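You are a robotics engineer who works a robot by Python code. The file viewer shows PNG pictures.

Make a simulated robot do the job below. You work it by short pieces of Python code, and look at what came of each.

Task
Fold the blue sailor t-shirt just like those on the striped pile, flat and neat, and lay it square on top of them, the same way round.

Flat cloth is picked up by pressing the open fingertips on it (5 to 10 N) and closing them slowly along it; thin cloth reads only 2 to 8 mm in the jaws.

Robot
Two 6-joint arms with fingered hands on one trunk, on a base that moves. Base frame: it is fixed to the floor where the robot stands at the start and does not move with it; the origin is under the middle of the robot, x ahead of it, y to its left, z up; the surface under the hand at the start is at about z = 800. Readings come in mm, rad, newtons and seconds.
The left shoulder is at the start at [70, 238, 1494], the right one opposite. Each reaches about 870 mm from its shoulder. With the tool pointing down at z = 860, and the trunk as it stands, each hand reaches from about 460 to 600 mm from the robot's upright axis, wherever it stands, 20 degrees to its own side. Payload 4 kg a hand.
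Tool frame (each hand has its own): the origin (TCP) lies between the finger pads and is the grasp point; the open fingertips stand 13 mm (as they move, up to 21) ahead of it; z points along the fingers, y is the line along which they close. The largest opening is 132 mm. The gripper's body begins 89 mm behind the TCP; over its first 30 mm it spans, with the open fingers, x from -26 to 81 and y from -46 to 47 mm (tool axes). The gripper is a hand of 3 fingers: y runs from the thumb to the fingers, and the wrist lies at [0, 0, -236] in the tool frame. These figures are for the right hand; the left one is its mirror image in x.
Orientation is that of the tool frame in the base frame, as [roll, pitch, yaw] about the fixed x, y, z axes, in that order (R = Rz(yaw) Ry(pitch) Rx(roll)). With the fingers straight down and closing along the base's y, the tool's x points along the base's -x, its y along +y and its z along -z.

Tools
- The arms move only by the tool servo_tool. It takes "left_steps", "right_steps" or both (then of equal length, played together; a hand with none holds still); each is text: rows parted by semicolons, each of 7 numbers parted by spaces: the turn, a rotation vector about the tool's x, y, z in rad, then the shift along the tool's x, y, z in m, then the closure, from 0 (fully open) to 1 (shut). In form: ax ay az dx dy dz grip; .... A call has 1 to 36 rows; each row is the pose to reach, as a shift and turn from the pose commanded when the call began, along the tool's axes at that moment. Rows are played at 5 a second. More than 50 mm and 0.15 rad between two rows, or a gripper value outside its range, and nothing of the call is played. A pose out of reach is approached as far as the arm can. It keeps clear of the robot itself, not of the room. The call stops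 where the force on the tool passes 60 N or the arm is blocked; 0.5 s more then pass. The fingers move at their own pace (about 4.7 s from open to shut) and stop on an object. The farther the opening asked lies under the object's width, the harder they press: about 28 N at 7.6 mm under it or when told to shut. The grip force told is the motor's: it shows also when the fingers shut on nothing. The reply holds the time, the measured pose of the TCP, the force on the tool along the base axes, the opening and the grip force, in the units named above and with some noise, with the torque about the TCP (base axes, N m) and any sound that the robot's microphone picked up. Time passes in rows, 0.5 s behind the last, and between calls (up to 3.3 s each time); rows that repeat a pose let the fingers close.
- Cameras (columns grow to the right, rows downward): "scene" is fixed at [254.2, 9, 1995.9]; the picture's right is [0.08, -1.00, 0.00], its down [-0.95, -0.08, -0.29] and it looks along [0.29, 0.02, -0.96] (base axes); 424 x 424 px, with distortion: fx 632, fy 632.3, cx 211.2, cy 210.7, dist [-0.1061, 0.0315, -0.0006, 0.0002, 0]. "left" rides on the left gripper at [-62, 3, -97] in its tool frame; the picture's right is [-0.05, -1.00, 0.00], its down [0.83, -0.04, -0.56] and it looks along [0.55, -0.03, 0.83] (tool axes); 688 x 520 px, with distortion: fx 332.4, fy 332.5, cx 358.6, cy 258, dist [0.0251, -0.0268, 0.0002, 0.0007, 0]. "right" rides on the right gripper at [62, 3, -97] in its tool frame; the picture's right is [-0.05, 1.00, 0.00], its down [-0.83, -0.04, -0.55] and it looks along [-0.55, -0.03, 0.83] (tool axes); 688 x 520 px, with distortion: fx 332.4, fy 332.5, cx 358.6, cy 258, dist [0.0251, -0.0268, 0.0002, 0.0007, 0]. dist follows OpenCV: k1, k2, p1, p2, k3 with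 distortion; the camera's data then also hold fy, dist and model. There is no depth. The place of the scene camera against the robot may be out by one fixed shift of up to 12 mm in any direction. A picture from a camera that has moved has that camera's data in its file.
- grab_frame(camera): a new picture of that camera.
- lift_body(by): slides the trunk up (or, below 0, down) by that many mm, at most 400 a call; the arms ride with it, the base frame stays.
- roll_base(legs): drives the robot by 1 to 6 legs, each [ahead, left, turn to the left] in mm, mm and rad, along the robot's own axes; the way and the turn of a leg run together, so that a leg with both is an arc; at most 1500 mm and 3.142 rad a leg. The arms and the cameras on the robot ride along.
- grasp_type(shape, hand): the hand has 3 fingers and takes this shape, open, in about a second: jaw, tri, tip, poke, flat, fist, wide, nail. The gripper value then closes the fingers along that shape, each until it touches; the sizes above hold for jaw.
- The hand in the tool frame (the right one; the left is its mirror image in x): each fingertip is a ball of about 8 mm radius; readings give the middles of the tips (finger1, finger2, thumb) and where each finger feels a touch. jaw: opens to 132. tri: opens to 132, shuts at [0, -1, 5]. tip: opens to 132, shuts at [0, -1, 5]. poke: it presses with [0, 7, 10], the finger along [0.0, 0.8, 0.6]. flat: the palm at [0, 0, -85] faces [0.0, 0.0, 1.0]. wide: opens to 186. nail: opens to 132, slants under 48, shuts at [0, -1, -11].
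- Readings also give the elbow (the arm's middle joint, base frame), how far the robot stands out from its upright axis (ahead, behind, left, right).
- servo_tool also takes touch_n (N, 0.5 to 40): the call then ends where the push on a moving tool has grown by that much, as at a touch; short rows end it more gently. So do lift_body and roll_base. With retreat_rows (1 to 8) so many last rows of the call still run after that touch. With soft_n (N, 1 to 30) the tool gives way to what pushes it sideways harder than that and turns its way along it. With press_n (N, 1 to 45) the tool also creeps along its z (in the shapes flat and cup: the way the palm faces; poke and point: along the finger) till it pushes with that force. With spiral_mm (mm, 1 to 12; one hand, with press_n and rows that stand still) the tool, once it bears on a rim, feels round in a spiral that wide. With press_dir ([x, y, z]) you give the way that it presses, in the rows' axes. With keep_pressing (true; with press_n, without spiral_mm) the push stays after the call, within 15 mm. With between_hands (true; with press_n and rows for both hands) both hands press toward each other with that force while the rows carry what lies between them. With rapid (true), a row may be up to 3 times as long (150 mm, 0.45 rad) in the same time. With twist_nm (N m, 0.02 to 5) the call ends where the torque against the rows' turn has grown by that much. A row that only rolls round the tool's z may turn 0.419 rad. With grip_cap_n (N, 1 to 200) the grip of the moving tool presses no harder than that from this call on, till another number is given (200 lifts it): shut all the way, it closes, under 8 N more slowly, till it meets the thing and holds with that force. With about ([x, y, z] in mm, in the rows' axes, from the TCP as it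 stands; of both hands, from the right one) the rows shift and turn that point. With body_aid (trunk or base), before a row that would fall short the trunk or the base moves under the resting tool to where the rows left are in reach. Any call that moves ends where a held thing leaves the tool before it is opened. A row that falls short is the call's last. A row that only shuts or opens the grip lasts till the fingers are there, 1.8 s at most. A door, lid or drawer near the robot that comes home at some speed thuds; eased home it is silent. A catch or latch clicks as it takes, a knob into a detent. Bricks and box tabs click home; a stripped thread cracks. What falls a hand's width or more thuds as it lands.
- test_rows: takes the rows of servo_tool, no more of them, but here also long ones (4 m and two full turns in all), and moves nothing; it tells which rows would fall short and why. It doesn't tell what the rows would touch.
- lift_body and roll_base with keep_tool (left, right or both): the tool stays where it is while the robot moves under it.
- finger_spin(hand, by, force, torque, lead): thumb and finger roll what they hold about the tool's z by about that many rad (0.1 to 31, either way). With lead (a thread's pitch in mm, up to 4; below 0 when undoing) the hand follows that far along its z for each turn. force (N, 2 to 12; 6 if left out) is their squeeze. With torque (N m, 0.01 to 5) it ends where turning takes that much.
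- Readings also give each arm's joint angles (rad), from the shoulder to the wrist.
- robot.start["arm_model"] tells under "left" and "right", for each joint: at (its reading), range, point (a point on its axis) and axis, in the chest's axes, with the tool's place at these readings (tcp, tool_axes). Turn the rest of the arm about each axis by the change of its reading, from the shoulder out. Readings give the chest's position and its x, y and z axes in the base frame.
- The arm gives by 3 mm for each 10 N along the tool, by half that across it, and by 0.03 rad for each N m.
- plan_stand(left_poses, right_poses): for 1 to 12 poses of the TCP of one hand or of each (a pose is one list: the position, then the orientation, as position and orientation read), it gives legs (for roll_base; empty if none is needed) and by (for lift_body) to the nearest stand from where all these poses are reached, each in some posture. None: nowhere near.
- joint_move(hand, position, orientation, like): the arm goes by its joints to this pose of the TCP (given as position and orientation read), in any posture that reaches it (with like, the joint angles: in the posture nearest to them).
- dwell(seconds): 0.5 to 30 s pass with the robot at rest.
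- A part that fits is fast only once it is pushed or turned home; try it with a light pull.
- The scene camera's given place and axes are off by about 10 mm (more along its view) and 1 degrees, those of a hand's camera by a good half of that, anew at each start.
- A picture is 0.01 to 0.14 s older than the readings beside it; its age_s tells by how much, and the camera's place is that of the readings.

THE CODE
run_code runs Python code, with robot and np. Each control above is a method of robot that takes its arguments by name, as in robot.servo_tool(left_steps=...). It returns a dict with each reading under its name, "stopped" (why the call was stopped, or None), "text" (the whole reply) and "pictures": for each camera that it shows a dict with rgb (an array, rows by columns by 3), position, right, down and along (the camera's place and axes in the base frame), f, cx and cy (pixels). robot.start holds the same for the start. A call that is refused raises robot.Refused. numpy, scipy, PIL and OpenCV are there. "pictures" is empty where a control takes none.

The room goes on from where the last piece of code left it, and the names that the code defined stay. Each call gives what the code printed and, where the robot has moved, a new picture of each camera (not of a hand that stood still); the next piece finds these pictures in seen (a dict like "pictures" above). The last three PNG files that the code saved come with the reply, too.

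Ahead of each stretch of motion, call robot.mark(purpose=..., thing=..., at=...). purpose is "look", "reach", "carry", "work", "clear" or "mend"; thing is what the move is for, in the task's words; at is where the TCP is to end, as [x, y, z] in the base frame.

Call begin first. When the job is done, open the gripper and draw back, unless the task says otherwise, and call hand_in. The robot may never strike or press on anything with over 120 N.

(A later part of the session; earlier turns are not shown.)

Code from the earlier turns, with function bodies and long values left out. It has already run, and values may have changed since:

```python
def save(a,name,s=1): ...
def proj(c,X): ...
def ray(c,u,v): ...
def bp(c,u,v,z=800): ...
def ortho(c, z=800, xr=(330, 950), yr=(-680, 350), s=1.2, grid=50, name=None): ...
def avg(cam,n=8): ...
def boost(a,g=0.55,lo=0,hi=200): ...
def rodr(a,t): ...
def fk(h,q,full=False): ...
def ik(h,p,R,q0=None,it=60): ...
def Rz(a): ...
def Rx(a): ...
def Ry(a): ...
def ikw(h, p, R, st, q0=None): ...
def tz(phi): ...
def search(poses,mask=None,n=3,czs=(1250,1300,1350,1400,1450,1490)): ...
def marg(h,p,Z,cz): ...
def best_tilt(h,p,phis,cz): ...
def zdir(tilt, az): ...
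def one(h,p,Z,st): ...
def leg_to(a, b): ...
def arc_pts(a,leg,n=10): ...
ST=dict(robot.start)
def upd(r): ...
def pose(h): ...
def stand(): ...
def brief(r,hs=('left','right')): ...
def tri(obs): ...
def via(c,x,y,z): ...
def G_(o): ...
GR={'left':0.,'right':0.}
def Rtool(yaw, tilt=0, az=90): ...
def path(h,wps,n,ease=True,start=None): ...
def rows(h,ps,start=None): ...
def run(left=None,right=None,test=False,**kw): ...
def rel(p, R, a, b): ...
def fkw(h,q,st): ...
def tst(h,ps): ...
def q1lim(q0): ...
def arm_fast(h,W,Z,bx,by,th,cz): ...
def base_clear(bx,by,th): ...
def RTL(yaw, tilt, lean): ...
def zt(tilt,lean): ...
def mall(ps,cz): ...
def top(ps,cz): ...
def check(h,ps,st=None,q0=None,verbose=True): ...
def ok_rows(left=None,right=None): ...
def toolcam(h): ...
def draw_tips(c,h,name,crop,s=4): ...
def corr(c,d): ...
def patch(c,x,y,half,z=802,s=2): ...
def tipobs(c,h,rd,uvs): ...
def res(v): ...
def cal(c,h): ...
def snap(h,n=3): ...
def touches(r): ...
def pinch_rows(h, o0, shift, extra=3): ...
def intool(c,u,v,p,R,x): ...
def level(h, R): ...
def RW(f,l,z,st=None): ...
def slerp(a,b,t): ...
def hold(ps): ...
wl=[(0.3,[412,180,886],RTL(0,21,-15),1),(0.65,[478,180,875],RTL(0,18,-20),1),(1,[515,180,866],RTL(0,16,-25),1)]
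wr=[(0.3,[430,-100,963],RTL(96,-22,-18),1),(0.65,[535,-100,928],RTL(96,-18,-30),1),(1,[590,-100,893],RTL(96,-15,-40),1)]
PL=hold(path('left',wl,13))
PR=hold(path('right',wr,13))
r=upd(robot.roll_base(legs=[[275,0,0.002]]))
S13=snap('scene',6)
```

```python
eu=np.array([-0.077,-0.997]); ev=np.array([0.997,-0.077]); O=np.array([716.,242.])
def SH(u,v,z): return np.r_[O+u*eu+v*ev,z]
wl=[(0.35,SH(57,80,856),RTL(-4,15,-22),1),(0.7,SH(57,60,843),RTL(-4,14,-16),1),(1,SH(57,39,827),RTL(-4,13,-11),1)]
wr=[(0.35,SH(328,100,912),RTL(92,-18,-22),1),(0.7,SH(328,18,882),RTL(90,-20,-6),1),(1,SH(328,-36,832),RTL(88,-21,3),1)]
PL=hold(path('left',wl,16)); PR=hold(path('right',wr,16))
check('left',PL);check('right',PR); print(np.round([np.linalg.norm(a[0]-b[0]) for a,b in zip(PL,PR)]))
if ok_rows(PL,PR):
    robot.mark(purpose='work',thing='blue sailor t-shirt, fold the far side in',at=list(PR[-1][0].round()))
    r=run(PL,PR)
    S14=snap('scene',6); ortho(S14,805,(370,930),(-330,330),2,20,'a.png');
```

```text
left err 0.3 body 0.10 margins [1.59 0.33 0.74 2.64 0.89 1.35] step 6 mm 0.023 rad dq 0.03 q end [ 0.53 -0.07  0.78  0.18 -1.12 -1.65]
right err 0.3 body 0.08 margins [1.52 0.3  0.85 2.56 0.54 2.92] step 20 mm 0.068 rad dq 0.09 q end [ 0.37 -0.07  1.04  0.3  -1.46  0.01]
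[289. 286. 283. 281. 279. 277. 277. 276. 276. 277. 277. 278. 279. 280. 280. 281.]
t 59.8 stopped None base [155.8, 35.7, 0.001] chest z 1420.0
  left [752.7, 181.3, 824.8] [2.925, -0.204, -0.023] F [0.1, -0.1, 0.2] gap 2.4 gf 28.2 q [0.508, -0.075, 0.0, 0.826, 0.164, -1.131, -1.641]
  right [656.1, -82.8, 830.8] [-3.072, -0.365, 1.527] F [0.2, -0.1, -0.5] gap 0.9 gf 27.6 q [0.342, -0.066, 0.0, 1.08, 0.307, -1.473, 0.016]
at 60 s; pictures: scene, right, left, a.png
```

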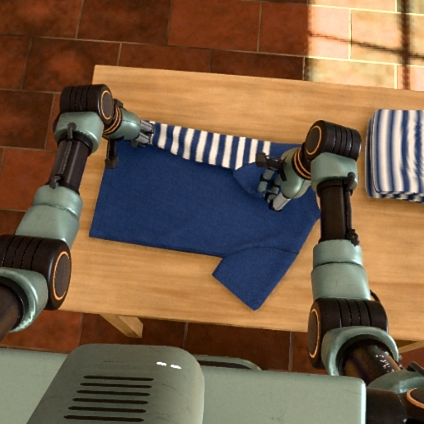

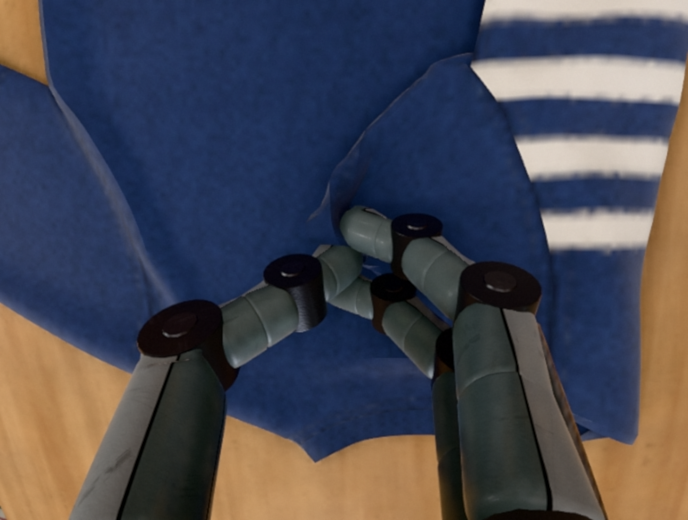

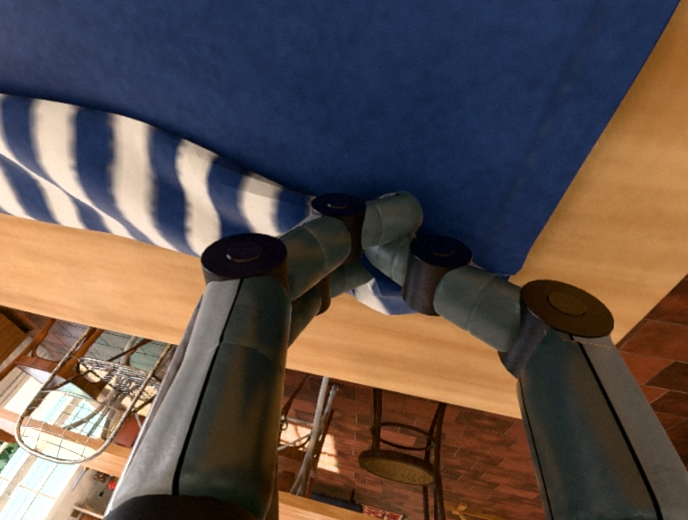

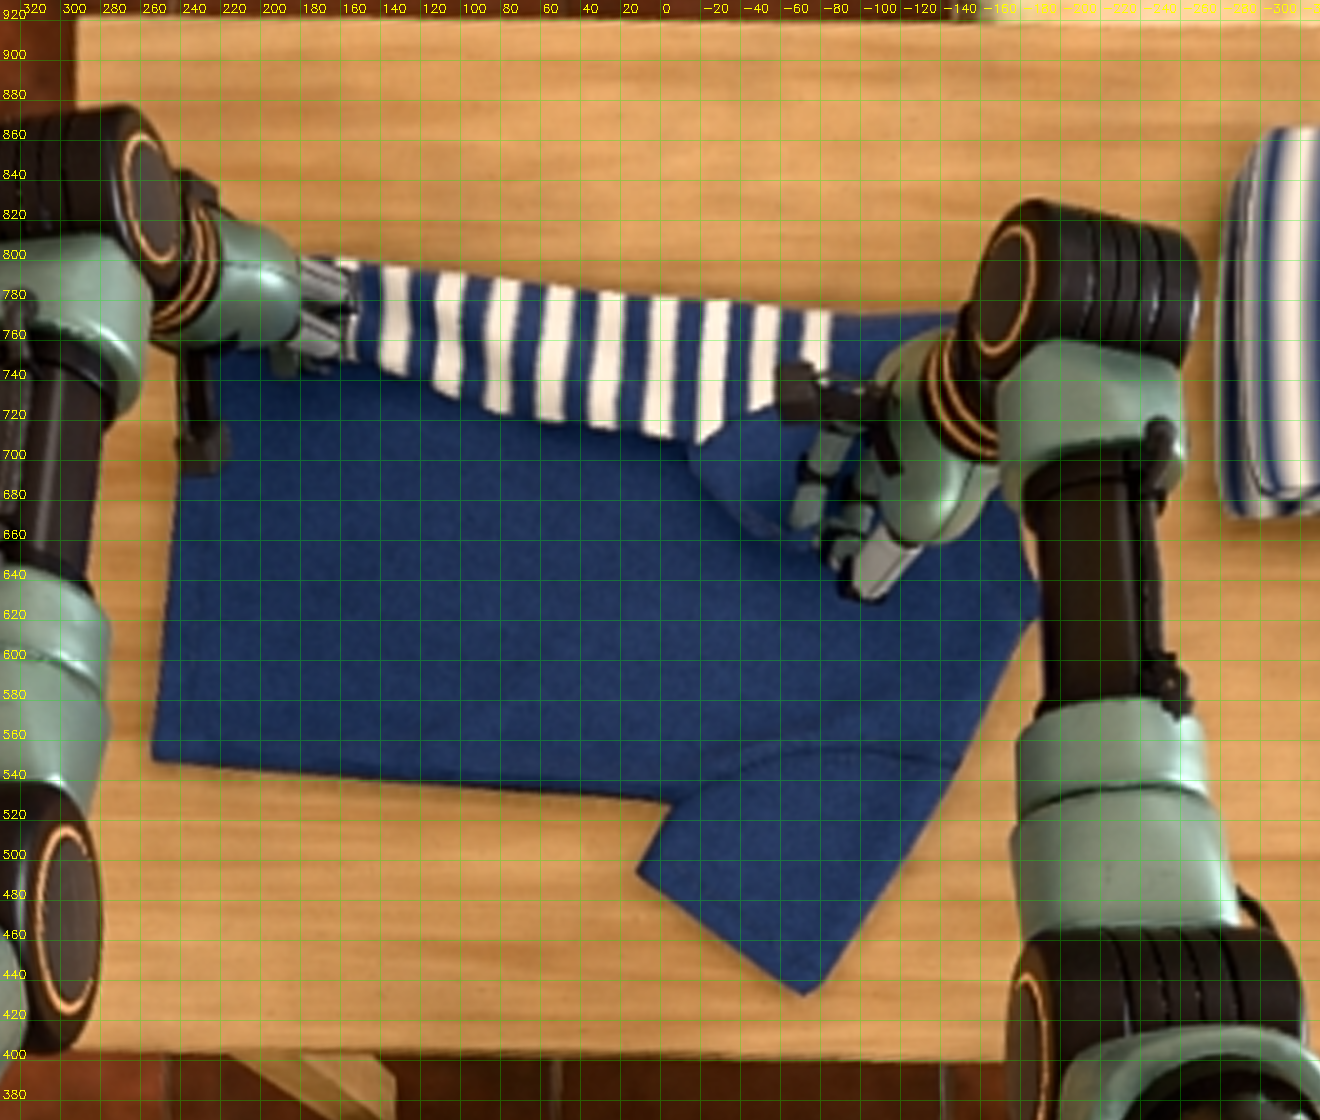

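```python
R11=snap('right',5); L11=snap('left',5)
def enh(c,g=0.7,hi=200):
    c=dict(c); c['rgb']=boost(c['flt'],g,0,hi); return c
ortho(enh(R11),806,(520,840),(-240,40),3.5,20,'a.png'); ortho(enh(L11),806,(620,860),(40,300),3.5,20,'b.png');
```

```text
at 60 s; pictures: a.png, b.png
```

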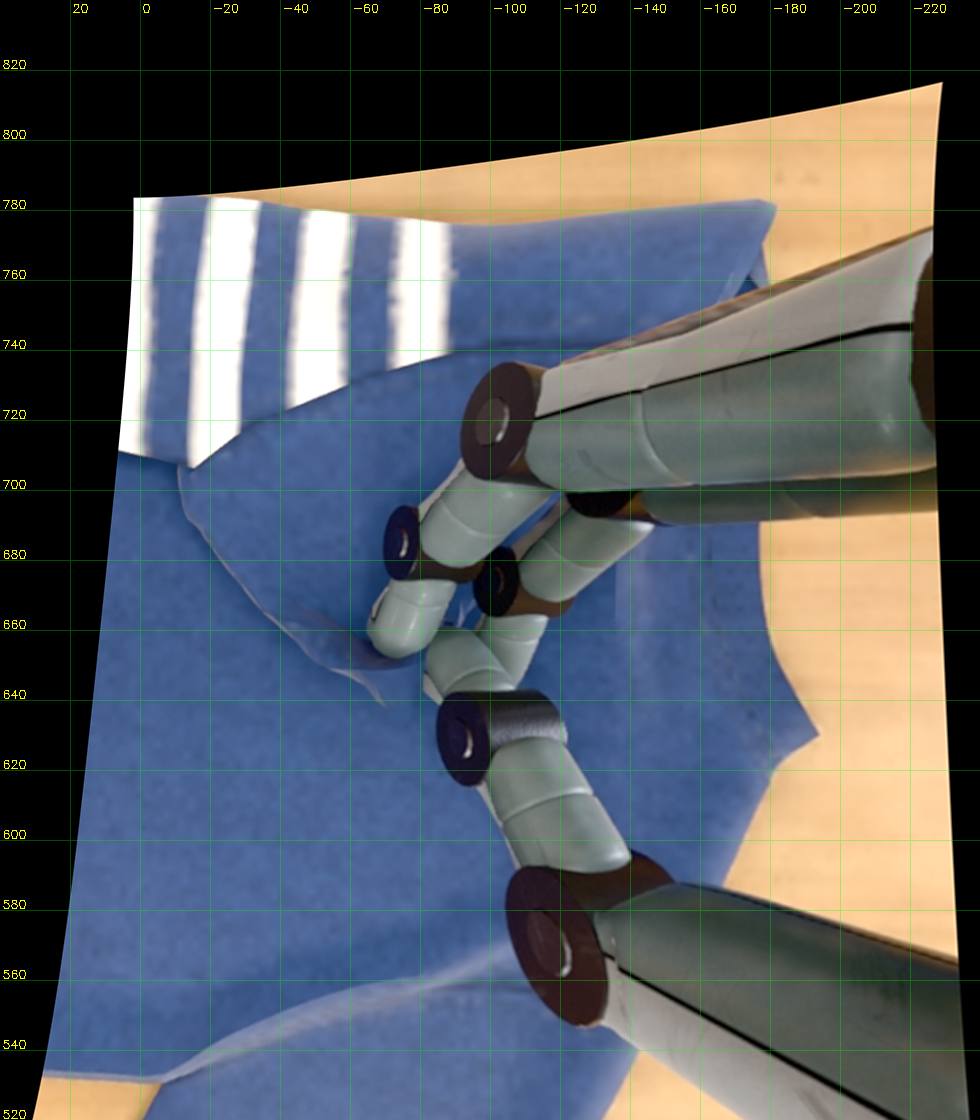

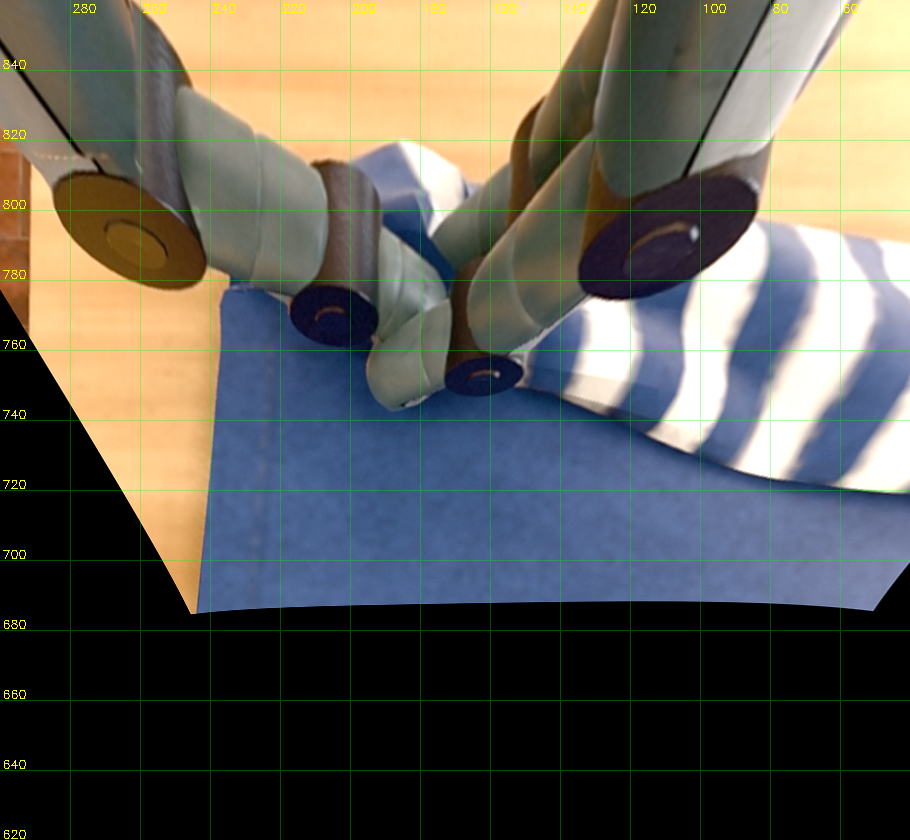

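```python
pl0,Rl0=pose('left'); pr0,Rr0=pose('right')
PL=[(pl0+np.array([4,12,2])*k/6,Rl0,G_(max(5.5*k,8))) for k in range(1,7)]
PR=[(pr0+np.array([4,0,2])*k/6,Rr0,G_(max(5.5*k,8))) for k in range(1,7)]
GR['left']=GR['right']=G_(33)
PL+=path('left',[(0.45,pl0+[-5,25,45],Rl0,G_(33)),(1,[660,240,915],RTL(90,8,0)@Rz(np.radians(45)),G_(33))],9,start=PL[-1][:2])
PR+=path('right',[(0.45,pr0+[-15,-12,50],Rr0,G_(33)),(1,[560,-125,915],RTL(88,-18,0),G_(33))],9,start=PR[-1][:2])
print(PL[-1][1]); check('left',PL);check('right',PR)
if ok_rows(PL,PR):
    robot.mark(purpose='clear',thing='blue sailor t-shirt, far side',at=[560,-125,915])
    r=run(PL,PR)
    S15=snap('scene',6); ortho(enh(S15,0.8,255),805,(370,930),(-330,330),2,20,'a.png');
```

```text
[[ 0.707  0.707 -0.   ]
 [ 0.7   -0.7   -0.139]
 [-0.098  0.098 -0.99 ]]
left err 0.2 body 0.12 margins [1.44 0.33 0.74 2.66 0.26 1.34] step 25 mm 0.205 rad dq 0.21 q end [ 0.29 -0.    1.46  0.14 -1.75 -0.76]
right err 0.2 body 0.09 margins [1.12 0.33 0.7  2.55 0.22 2.9 ] step 22 mm 0.018 rad dq 0.11 q end [-0.03 -0.01  1.82  0.31 -1.78  0.1 ]
Traceback (most recent call last):
  File "code47", line 11, in <module>
    r=run(PL,PR)
  File "code16", line 38, in run
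    r=upd(robot.servo_tool(**a,**kw))
          ~~~~~~~~~~~~~~~~^^^^^^^^^^
Refused: row 11 steps farther than a row can; nothing moved
at 60 s; pictures: scene
```

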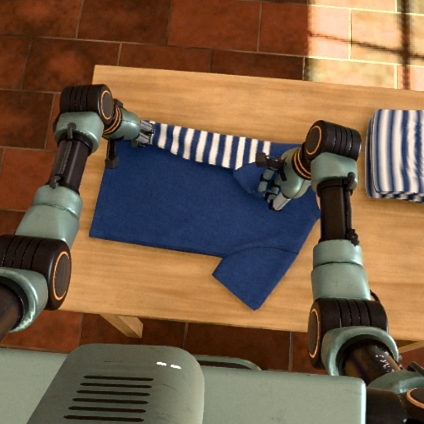

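```python
PL=PL[:6]; PR=PR[:6]
PL+=path('left',[(0.35,pl0+[-5,25,45],RTL(4,12,-10),G_(33)),(1,[660,245,915],RTL(50,8,0),G_(33))],11,start=PL[-1][:2])
PR+=path('right',[(0.35,pr0+[-10,-10,50],Rr0,G_(33)),(1,[560,-125,915],RTL(88,-18,0),G_(33))],11,start=PR[-1][:2])
check('left',PL);check('right',PR)
if ok_rows(PL,PR):
    robot.mark(purpose='clear',thing='blue sailor t-shirt, far side',at=[560,-125,915])
    r=run(PL,PR)
    S15=snap('scene',6); ortho(enh(S15,0.8,255),805,(370,930),(-330,330),2,20,'a.png');
```

```text
left err 0.3 body 0.12 margins [1.44 0.33 0.74 2.67 0.26 1.34] step 18 mm 0.137 rad dq 0.14 q end [ 0.29  0.01  1.46  0.15 -1.75 -0.68]
right err 0.3 body 0.09 margins [1.12 0.33 0.7  2.55 0.22 2.9 ] step 16 mm 0.013 rad dq 0.09 q end [-0.03 -0.01  1.82  0.31 -1.78  0.1 ]
t 63.7 stopped None base [155.8, 35.7, 0.001] chest z 1420.0
  left [659.1, 245.5, 916.1] [3.049, 0.108, 0.867] F [-0.3, -0.5, 0.0] gap 33.0 gf 0.0 q [0.283, 0.01, 0.0, 1.478, 0.155, -1.756, -0.672]
  right [559.2, -125.5, 915.1] [-3.129, -0.312, 1.541] F [-0.1, -0.2, -0.7] gap 31.5 gf 0.0 q [-0.028, -0.009, 0.0, 1.826, 0.312, -1.789, 0.096]
at 64 s; pictures: scene, right, left, a.png
```

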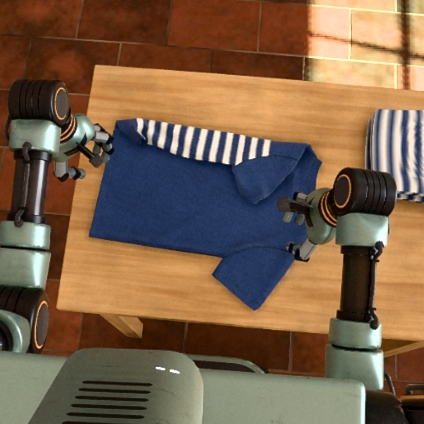

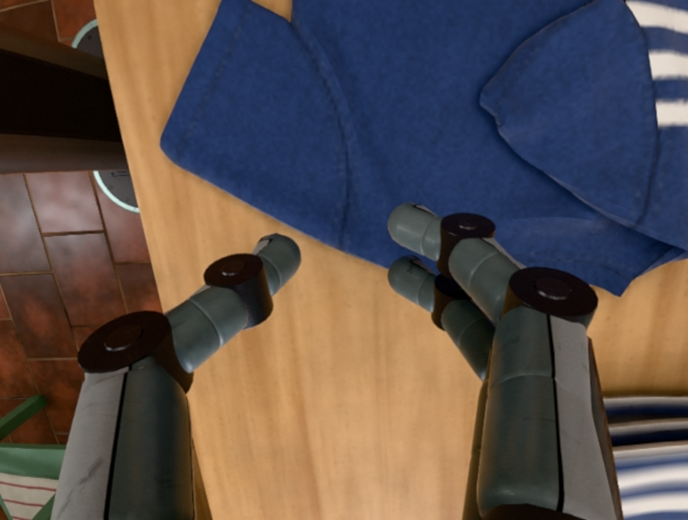

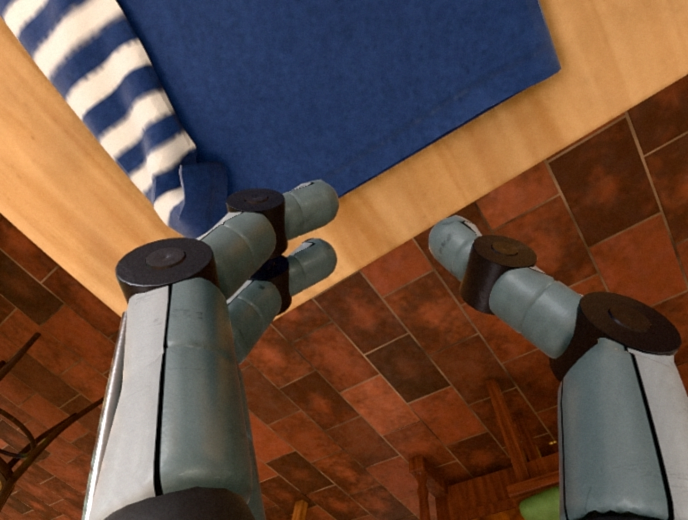

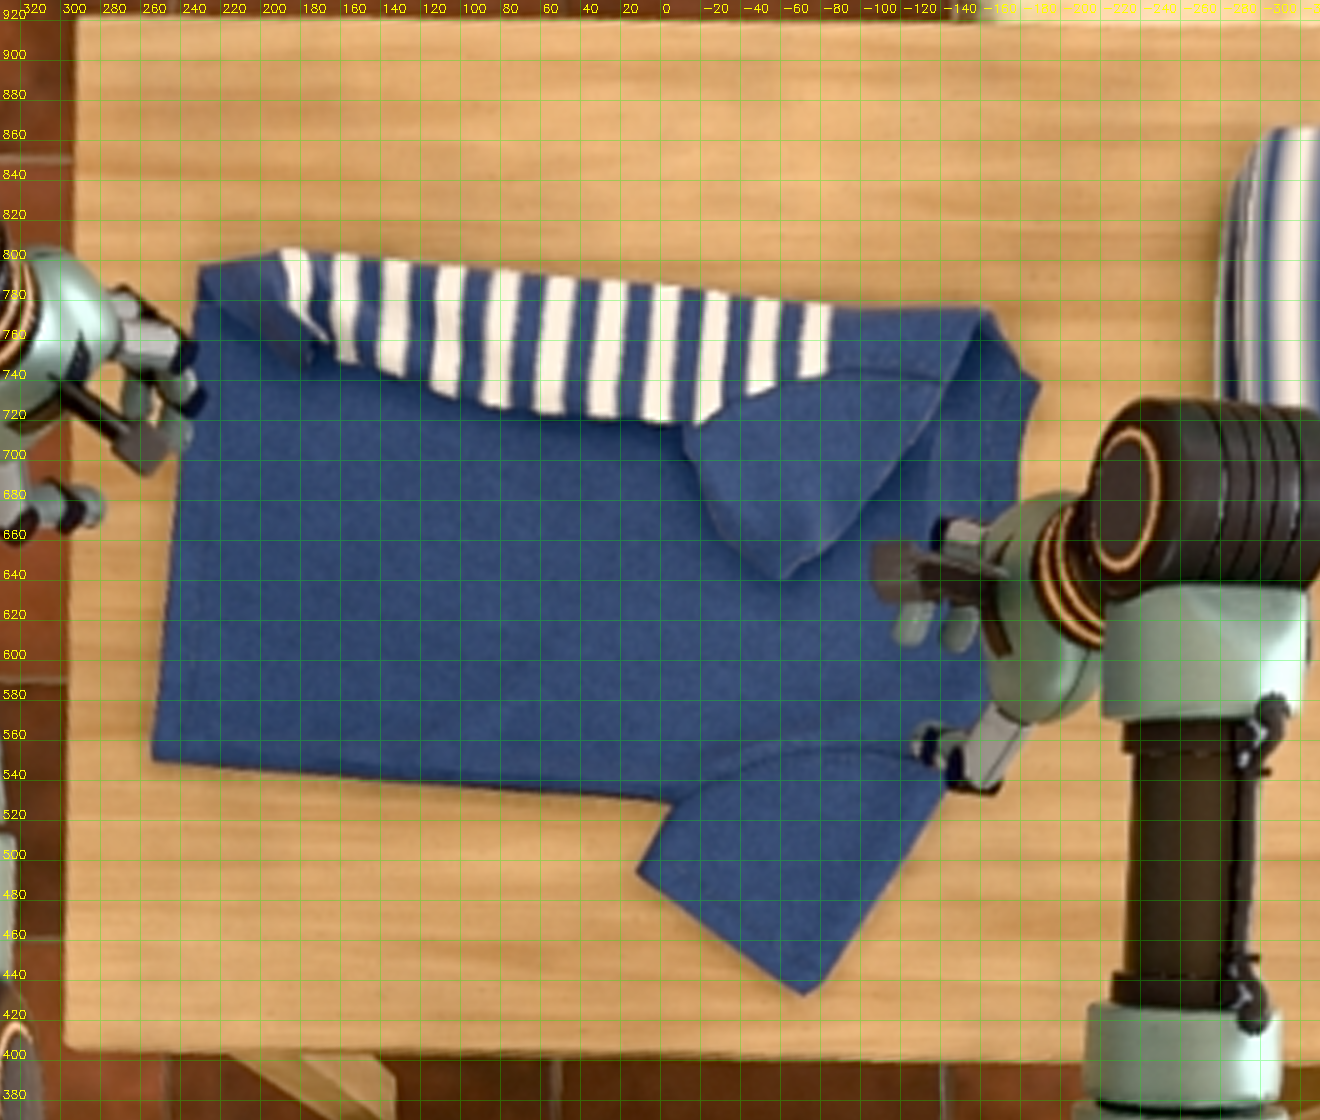

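```python
L12=snap('left',8); R12=snap('right',8); S15=snap('scene',16)
save(boost(L12['flt'][40:260,60:280],0.6,0,220),'a.png',5)
save(boost(R12['flt'][0:300,420:688],0.6,0,200),'b.png',4)
ortho(enh(S15,0.6,255),810,(680,840),(80,260),6,20,'c.png');
```

```text
at 64 s; pictures: a.png, b.png, c.png
```

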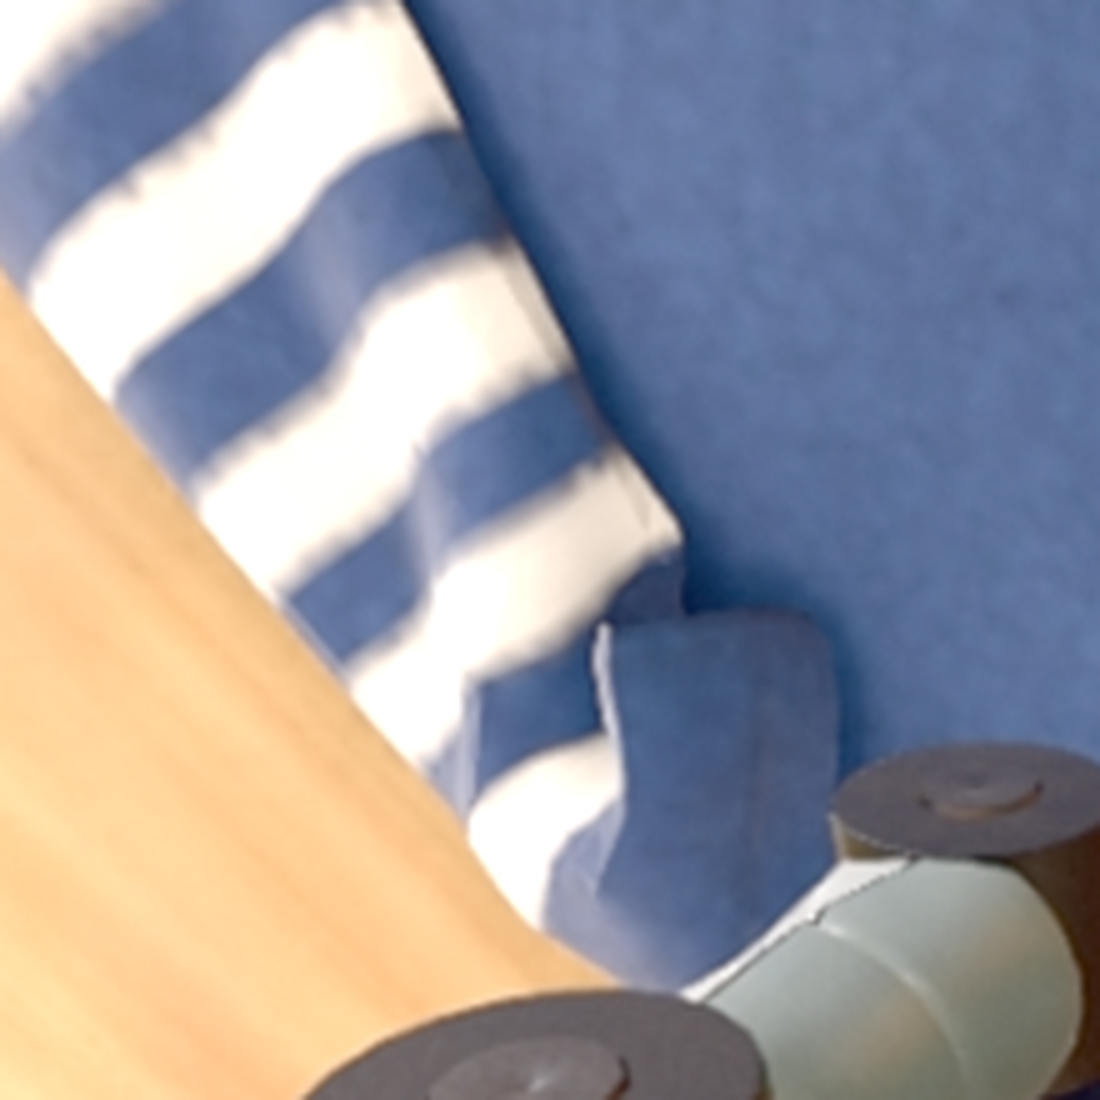

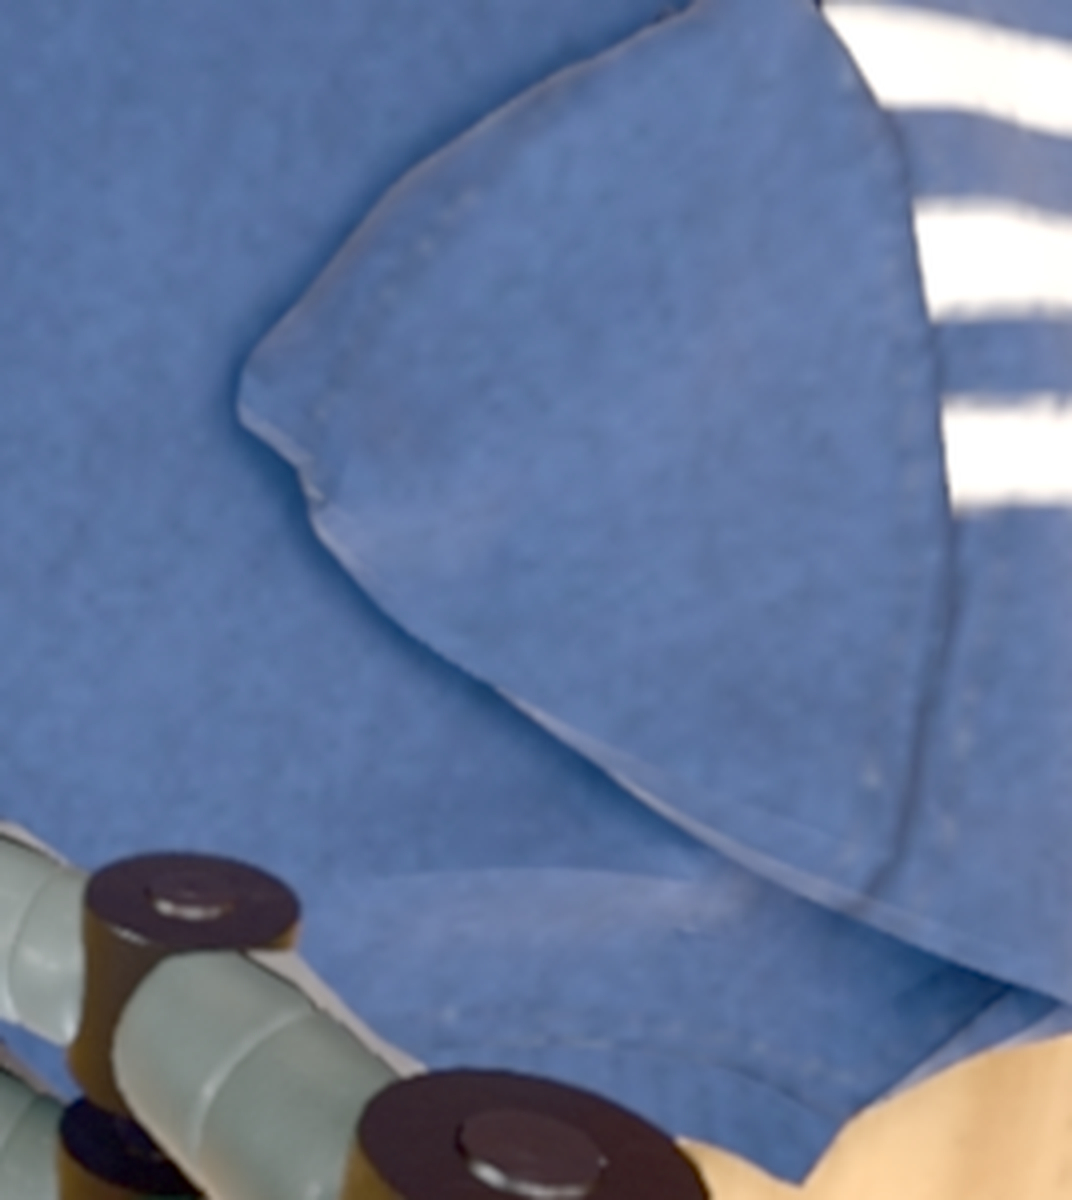

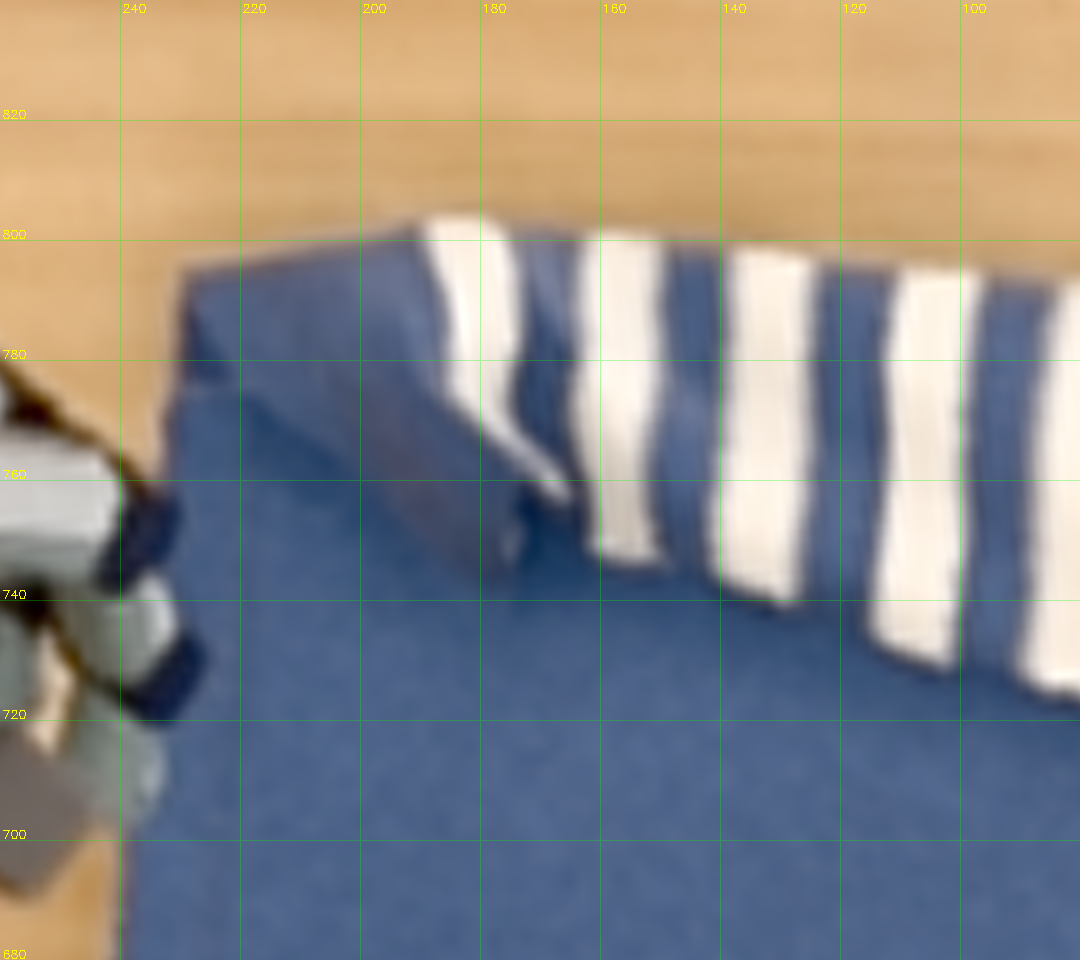

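```python
def RC(h,pitch,roll,yaw=0):
    # hand pointing inward (left: -y, right: +y), pitched down; fingers on top at roll 0; roll carries the near side up and over; yaw>0 points it more ahead
    sg=-1 if h=='left' else 1
    z=np.array([0,sg,0.]); y=np.array([0,0,1.]); R=np.array([np.cross(y,z),y,z]).T
    return Rz(-sg*np.radians(yaw))@Rx(-sg*np.radians(pitch))@Ry(np.radians(roll))@R
print(RC('left',20,0).round(2),RC('right',35,90).round(2),sep='\n')
def foldposes(pl,yl,pr,yr):
    L=[];R=[]
    for t in np.linspace(0,1,13):
        a=np.pi*t
        L.append((np.array([525-60*np.cos(a),314,802+22*t+45*np.sin(a)]),RC('left',pl,175*t,yl*(1-t)),1))
        R.append((np.array([525-138*np.cos(a),-12,800+38*t+105*np.sin(a)]),RC('right',pr,175*t,yr*(1-t)),1))
    return L,R
for st in ((156,36,0,1300),(156,36,0,1250),(150,120,0,1300),(150,120,0,1250),(120,150,0,1300),(150,150,0,1350)):
    L,R=foldposes(25,10,38,10); print(st)
    check('left',L,st,np.array([0,0.4,1.4,1.2,-1.6,0.])); check('right',R,st,np.array([0,0.2,1.6,1.0,-1.6,-2.]))
```

```text
[[ 1.    0.    0.  ]
 [ 0.   -0.34 -0.94]
 [ 0.    0.94 -0.34]]
[[-0.    1.    0.  ]
 [ 0.57  0.    0.82]
 [ 0.82  0.   -0.57]]
(156, 36, 0, 1300)
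left err 0.2 body 0.68 margins [0.75 0.93 0.97 0.88 0.32 1.03] step 16 mm 0.249 rad dq 0.29 q end [ 0.18  0.53  1.05  1.62 -1.69  1.12]
right err 0.0 body 0.08 margins [0.48 0.36 0.25 1.95 0.25 1.39] step 36 mm 0.246 rad dq 0.34 q end [ 0.3  -0.01  1.3   0.9  -1.59  1.51]
(156, 36, 0, 1250)
left err 0.2 body 0.75 margins [0.64 1.01 0.81 0.7  0.34 1.09] step 16 mm 0.249 rad dq 0.30 q end [ 0.11  0.61  1.26  1.72 -1.67  1.28]
right err 0.0 body 0.06 margins [0.45 0.35 0.11 1.93 0.15 1.37] step 36 mm 0.246 rad dq 0.35 q end [ 0.3  -0.01  1.46  0.91 -1.69  1.63]
(150, 120, 0, 1300)
left err 0.0 body 0.53 margins [0.75 0.79 0.81 1.12 0.4  1.19] step 16 mm 0.249 rad dq 0.29 q end [ 0.12  0.39  1.23  1.51 -1.6   1.26]
right err 0.0 body 0.33 margins [0.48 0.58 0.3  1.55 0.33 1.45] step 36 mm 0.246 rad dq 0.35 q end [ 0.33  0.18  1.24  1.08 -1.62  1.45]
(150, 120, 0, 1250)
left err 0.0 body 0.59 margins [0.69 0.85 0.65 1.03 0.4  1.31] step 16 mm 0.249 rad dq 0.29 q end [ 0.08  0.45  1.42  1.58 -1.61  1.42]
right err 0.1 body 0.35 margins [0.43 0.6  0.16 1.47 0.27 1.41] step 36 mm 0.246 rad dq 0.36 q end [ 0.33  0.2   1.4   1.11 -1.7   1.59]
(120, 150, 0, 1300)
left err 0.0 body 0.45 margins [0.85 0.7  0.84 1.26 0.4  1.26] step 16 mm 0.249 rad dq 0.29 q end [ 0.21  0.3   1.16  1.42 -1.6   1.27]
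right err 0.1 body 0.39 margins [0.56 0.62 0.39 1.44 0.33 1.45] step 36 mm 0.246 rad dq 0.34 q end [ 0.45  0.22  1.04  1.1  -1.62  1.36]
(150, 150, 0, 1350)
left err 0.1 body 0.43 margins [0.82 0.68 0.96 1.27 0.45 1.09] step 16 mm 0.249 rad dq 0.29 q end [ 0.17  0.28  1.05  1.41 -1.56  1.12]
right err 0.0 body 0.37 margins [0.52 0.62 0.48 1.48 0.4  1.27] step 36 mm 0.246 rad dq 0.35 q end [ 0.38  0.21  1.    1.1  -1.55  1.27]
at 64 s; pictures: none, as the robot has not moved
```

```python
L,R=foldposes(25,10,38,10); st=(156,36,0,1340)
check('left',L,st,np.array([0,0.4,1.4,1.2,-1.6,0.])); check('right',R,st,np.array([0,0.2,1.6,1.0,-1.6,-2.]))
def tcp_for(h,k,X,R): return np.array(X,float)-R@np.array(ST[h+'_fingertips'][k])
RLs,RRs=RC('left',46,0,4),RC('right',46,0,-4)
P1,P2=SH(60,-163,810.5),SH(368,-193,810.5)
tl,tr=tcp_for('left',2,P1,RLs),tcp_for('right',2,P2,RRs); print(tl,tr)
PL=path('left',[(1,tl+[0,0,86],RLs,G_(33))],14); PR=path('right',[(1,tr+[0,0,86],RRs,G_(33))],14)
ql=check('left',PL);qr=check('right',PR)
check('left',[(tl,RLs,0),(tl+[-92,73,0],RLs,0)],st,ql); check('right',[(tr,RRs,0),(tr+[-71,70,0],RRs,0)],st,qr)
if ok_rows(PL,PR):
    robot.mark(purpose='reach',thing='blue sailor t-shirt, near seam',at=list(tl.round()))
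    r=run(PL,PR); r=upd(robot.lift_body(by=-80)); brief(r)
    for h in('left','right'): p,R=pose(h); print(h,[(p+R@np.array(t)).round(1) for t in ST[h+'_fingertips']])
```

```text
left err 0.0 body 0.62 margins [0.84 0.88 0.78 0.97 0.32 0.94] step 16 mm 0.249 rad dq 0.29 q end [ 0.26  0.47  0.82  1.53 -1.69  0.96]
right err 0.3 body 0.09 margins [0.51 0.37 0.38 1.93 0.33 1.3 ] step 36 mm 0.246 rad dq 0.33 q end [ 0.31 -0.01  1.15  0.9  -1.51  1.41]
[549.536 179.456 831.237] [493.784 -93.475 830.861]
left err 0.3 body 0.17 margins [1.05 0.42 0.79 1.87 0.26 1.52] step 11 mm 0.086 rad dq 0.08 q end [-0.1   0.23  1.7   0.99 -1.52 -1.48]
right err 0.3 body 0.14 margins [0.93 0.4  0.61 1.9  0.24 1.44] step 6 mm 0.146 rad dq 0.14 q end [-0.21  0.2   1.81  0.97 -1.61 -1.57]
left err 0.1 body 0.36 margins [0.73 0.63 0.66 1.55 0.49 1.47] step 117 mm 0.000 rad dq 0.35 q end [-0.42  0.58  1.85  1.31 -1.29 -1.54]
right err 0.1 body 0.06 margins [0.73 0.34 0.54 1.9  0.38 1.35] step 100 mm 0.000 rad dq 0.26 q end [-0.43 -0.07  1.98  0.7  -1.62 -1.65]
t 66.9 stopped None base [155.8, 35.7, 0.001] chest z 1420.0
  left [550.1, 179.4, 917.6] [2.377, 0.005, 0.066] F [0.1, -0.2, 0.2] gap 33.0 gf 0.2 q [-0.099, 0.223, 0.0, 1.71, 0.983, -1.534, -1.471]
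  right [495.0, -93.4, 917.1] [2.377, -0.002, -3.075] F [0.1, 0.1, -0.2] gap 31.5 gf 0.1 q [-0.206, 0.208, 0.0, 1.815, 0.969, -1.606, -1.56]
t 68.4 stopped None base [155.8, 35.7, 0.001] chest z 1339.9
  left [550.3, 179.5, 838.2] [2.377, 0.005, 0.068] F [0.0, 0.0, 0.2] gap 33.0 gf 0.1 q [-0.098, 0.223, 0.0, 1.714, 0.983, -1.534, -1.47]
  right [494.5, -93.8, 837.3] [2.377, -0.002, -3.079] F [-0.2, 0.3, -0.3] gap 31.5 gf 0.1 q [-0.208, 0.209, 0.0, 1.817, 0.97, -1.604, -1.557]
left [array([539.9, 158. , 851.2]), array([563.9, 159.9, 851. ]), array([549.6, 194.8, 817.5])]
right [array([480.8, -74.5, 850.6]), array([504.6, -71.5, 850.8]), array([ 495.8, -110.4,  817. ])]
at 68 s; pictures: scene, right, left
```

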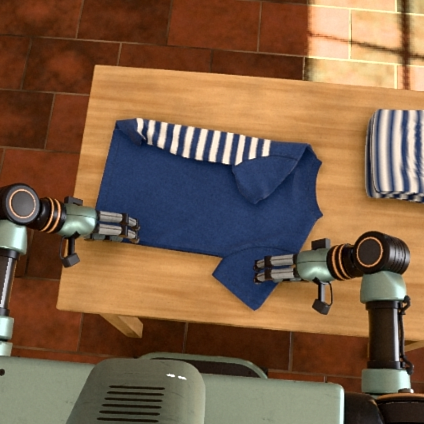

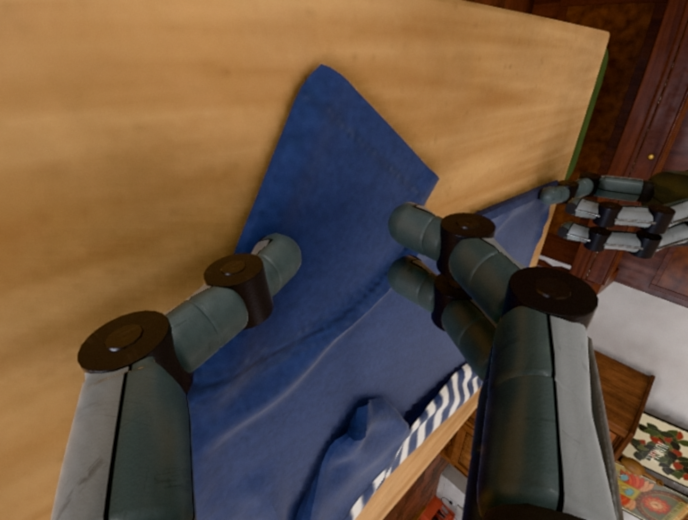

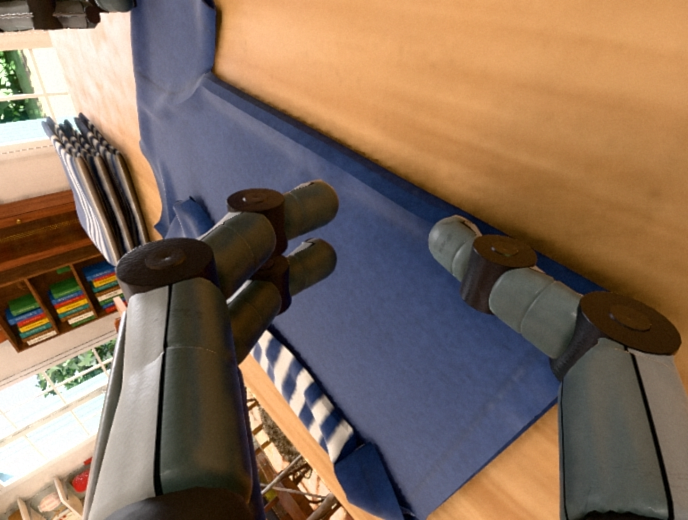

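```python
pl0,Rl0=pose('left'); pr0,Rr0=pose('right')
dl,dr=np.array([-91.6,73,0]),np.array([-71,70,0.]); dz=np.array([0,0,-4.])
PL=[(pl0+dz,RLs,G_(33))]*5+[(pl0+dz+dl*s,RLs,G_(33)) for s in (0.05,0.13,0.22,0.31,0.4)]
PR=[(pr0+dz,RRs,G_(33))]*5+[(pr0+dz+dr*s,RRs,G_(33)) for s in (0.05,0.13,0.22,0.31,0.4)]
pd=[0,-np.cos(np.radians(46)),np.sin(np.radians(46))]; print(RLs@pd,RRs@pd)
robot.mark(purpose='work',thing='blue sailor t-shirt, slide its near side over the table edge',at=list((pl0+dl).round()))
r=run(PL,PR,press_n=2.5,press_dir=[float(a) for a in pd])
S16=snap('scene',4); ortho(enh(S16,0.8,255),805,(340,900),(-280,380),2,20,'a.png');
```

```text
[-0. -0. -1.] [ 0.  0. -1.]
t 70.9 stopped None base [155.8, 35.6, 0.001] chest z 1340.0
  left [513.3, 209.2, 830.2] [2.368, -0.005, 0.066] F [0.3, -1.0, 2.9] gap 31.5 gf 0.1 q [-0.22, 0.347, 0.0, 1.765, 1.11, -1.449, -1.504]
  right [466.9, -65.6, 830.7] [2.37, 0.009, -3.07] F [1.1, -0.5, 3.9] gap 33.3 gf 0.1 q [-0.29, 0.117, 0.0, 1.874, 0.885, -1.597, -1.597]
at 71 s; pictures: scene, right, left, a.png
```

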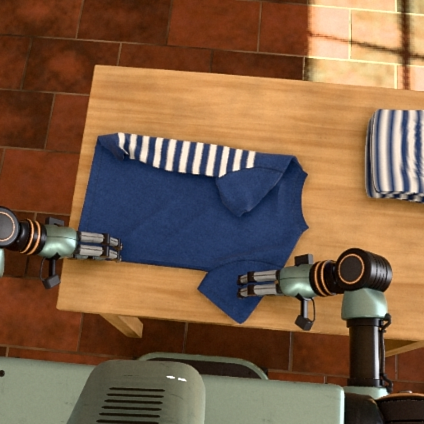

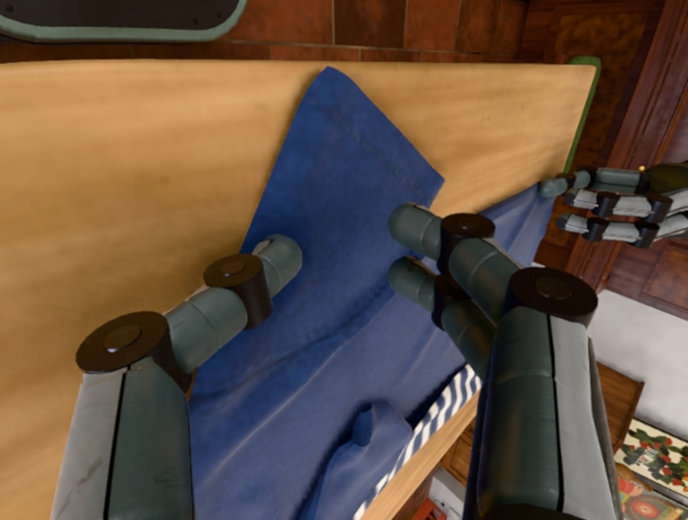

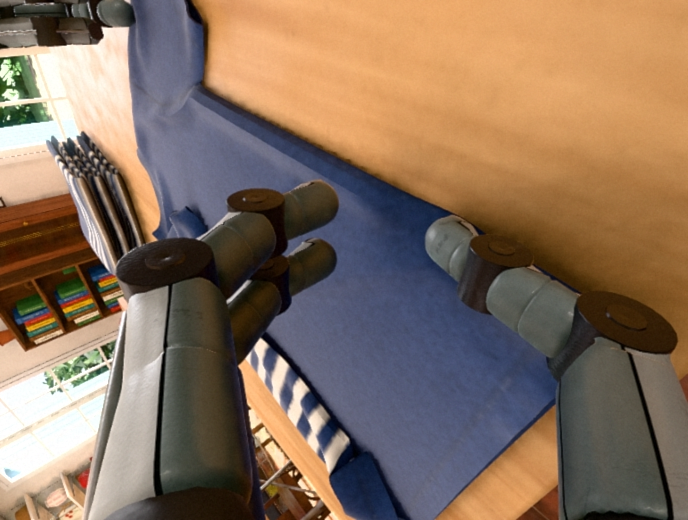

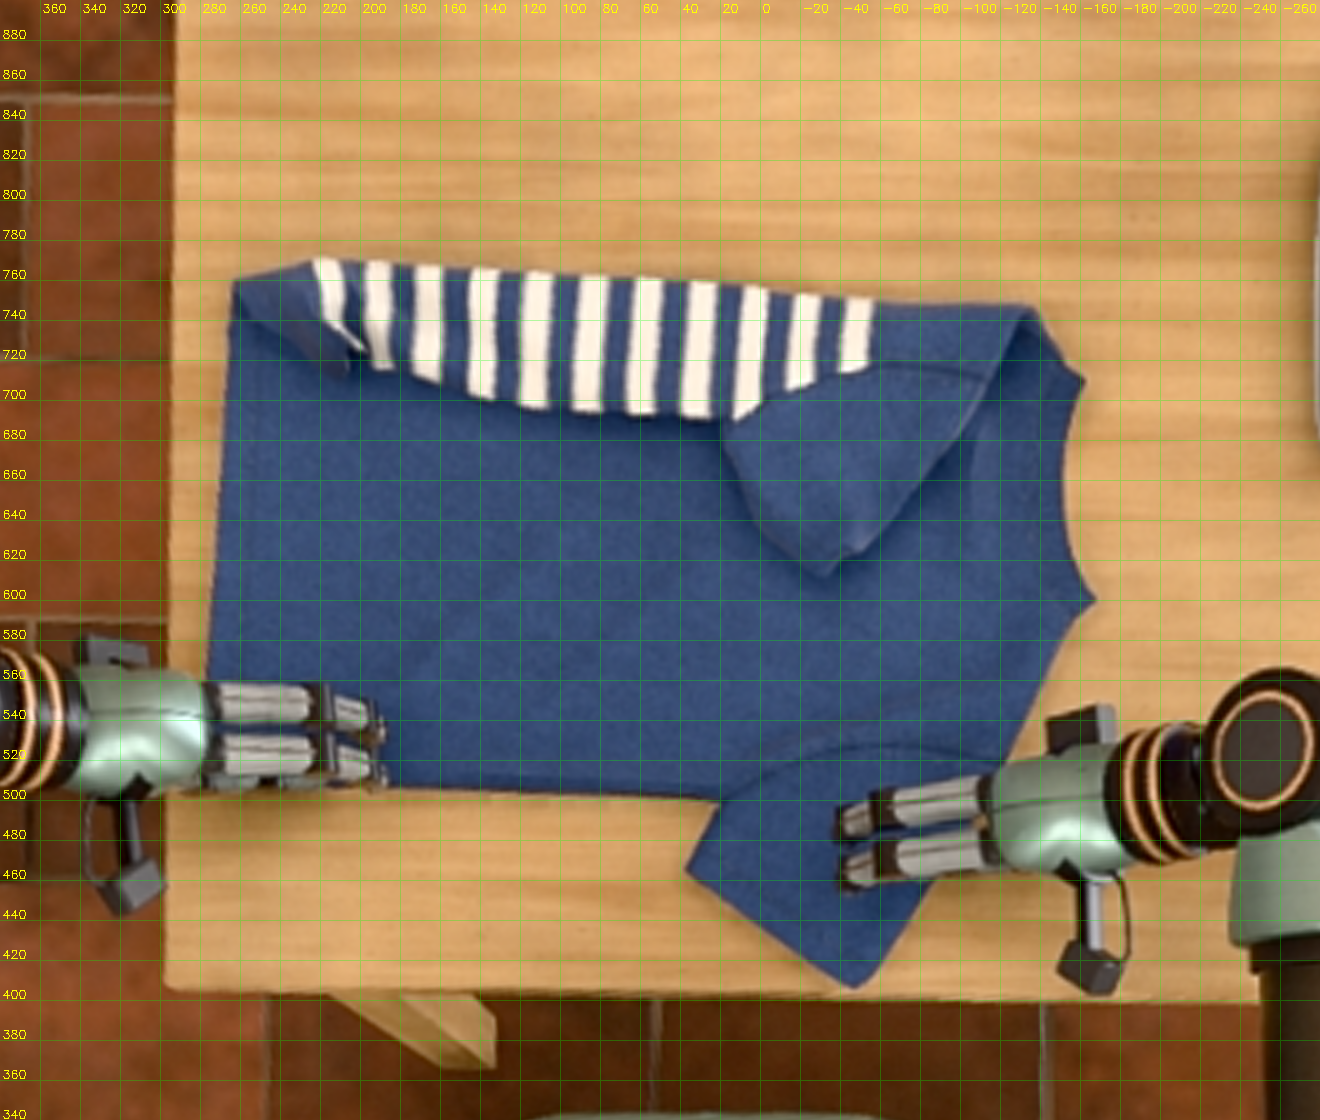

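```python
pl1,Rl1=pose('left'); pr1,Rr1=pose('right')
el=np.r_[(pl0+dl+[0,2,0])[:2],pl1[2]]; er=np.r_[(pr0+dr+[0,2,0])[:2],pr1[2]]
ss=(0.08,0.22,0.38,0.54,0.7,0.84,0.95,1)
r=run([(pl1+(el-pl1)*s,Rl1,G_(33)) for s in ss],[(pr1+(er-pr1)*s,Rr1,G_(33)) for s in ss],press_n=2.5,press_dir=[float(a) for a in pd])
S17=snap('scene',6); ortho(enh(S17,0.8,255),803,(340,900),(-280,380),2,20,'a.png');
```

```text
t 73.2 stopped None base [155.8, 35.7, 0.001] chest z 1339.9
  left [458.5, 254.2, 832.1] [2.368, -0.005, 0.066] F [1.0, -1.0, 3.1] gap 31.8 gf 0.1 q [-0.419, 0.581, 0.0, 1.854, 1.321, -1.283, -1.541]
  right [422.3, -21.7, 832.5] [2.37, 0.007, -3.07] F [0.4, -0.4, 1.7] gap 32.7 gf 0.0 q [-0.429, -0.063, 0.0, 1.984, 0.712, -1.621, -1.656]
at 74 s; pictures: scene, right, left, a.png
```

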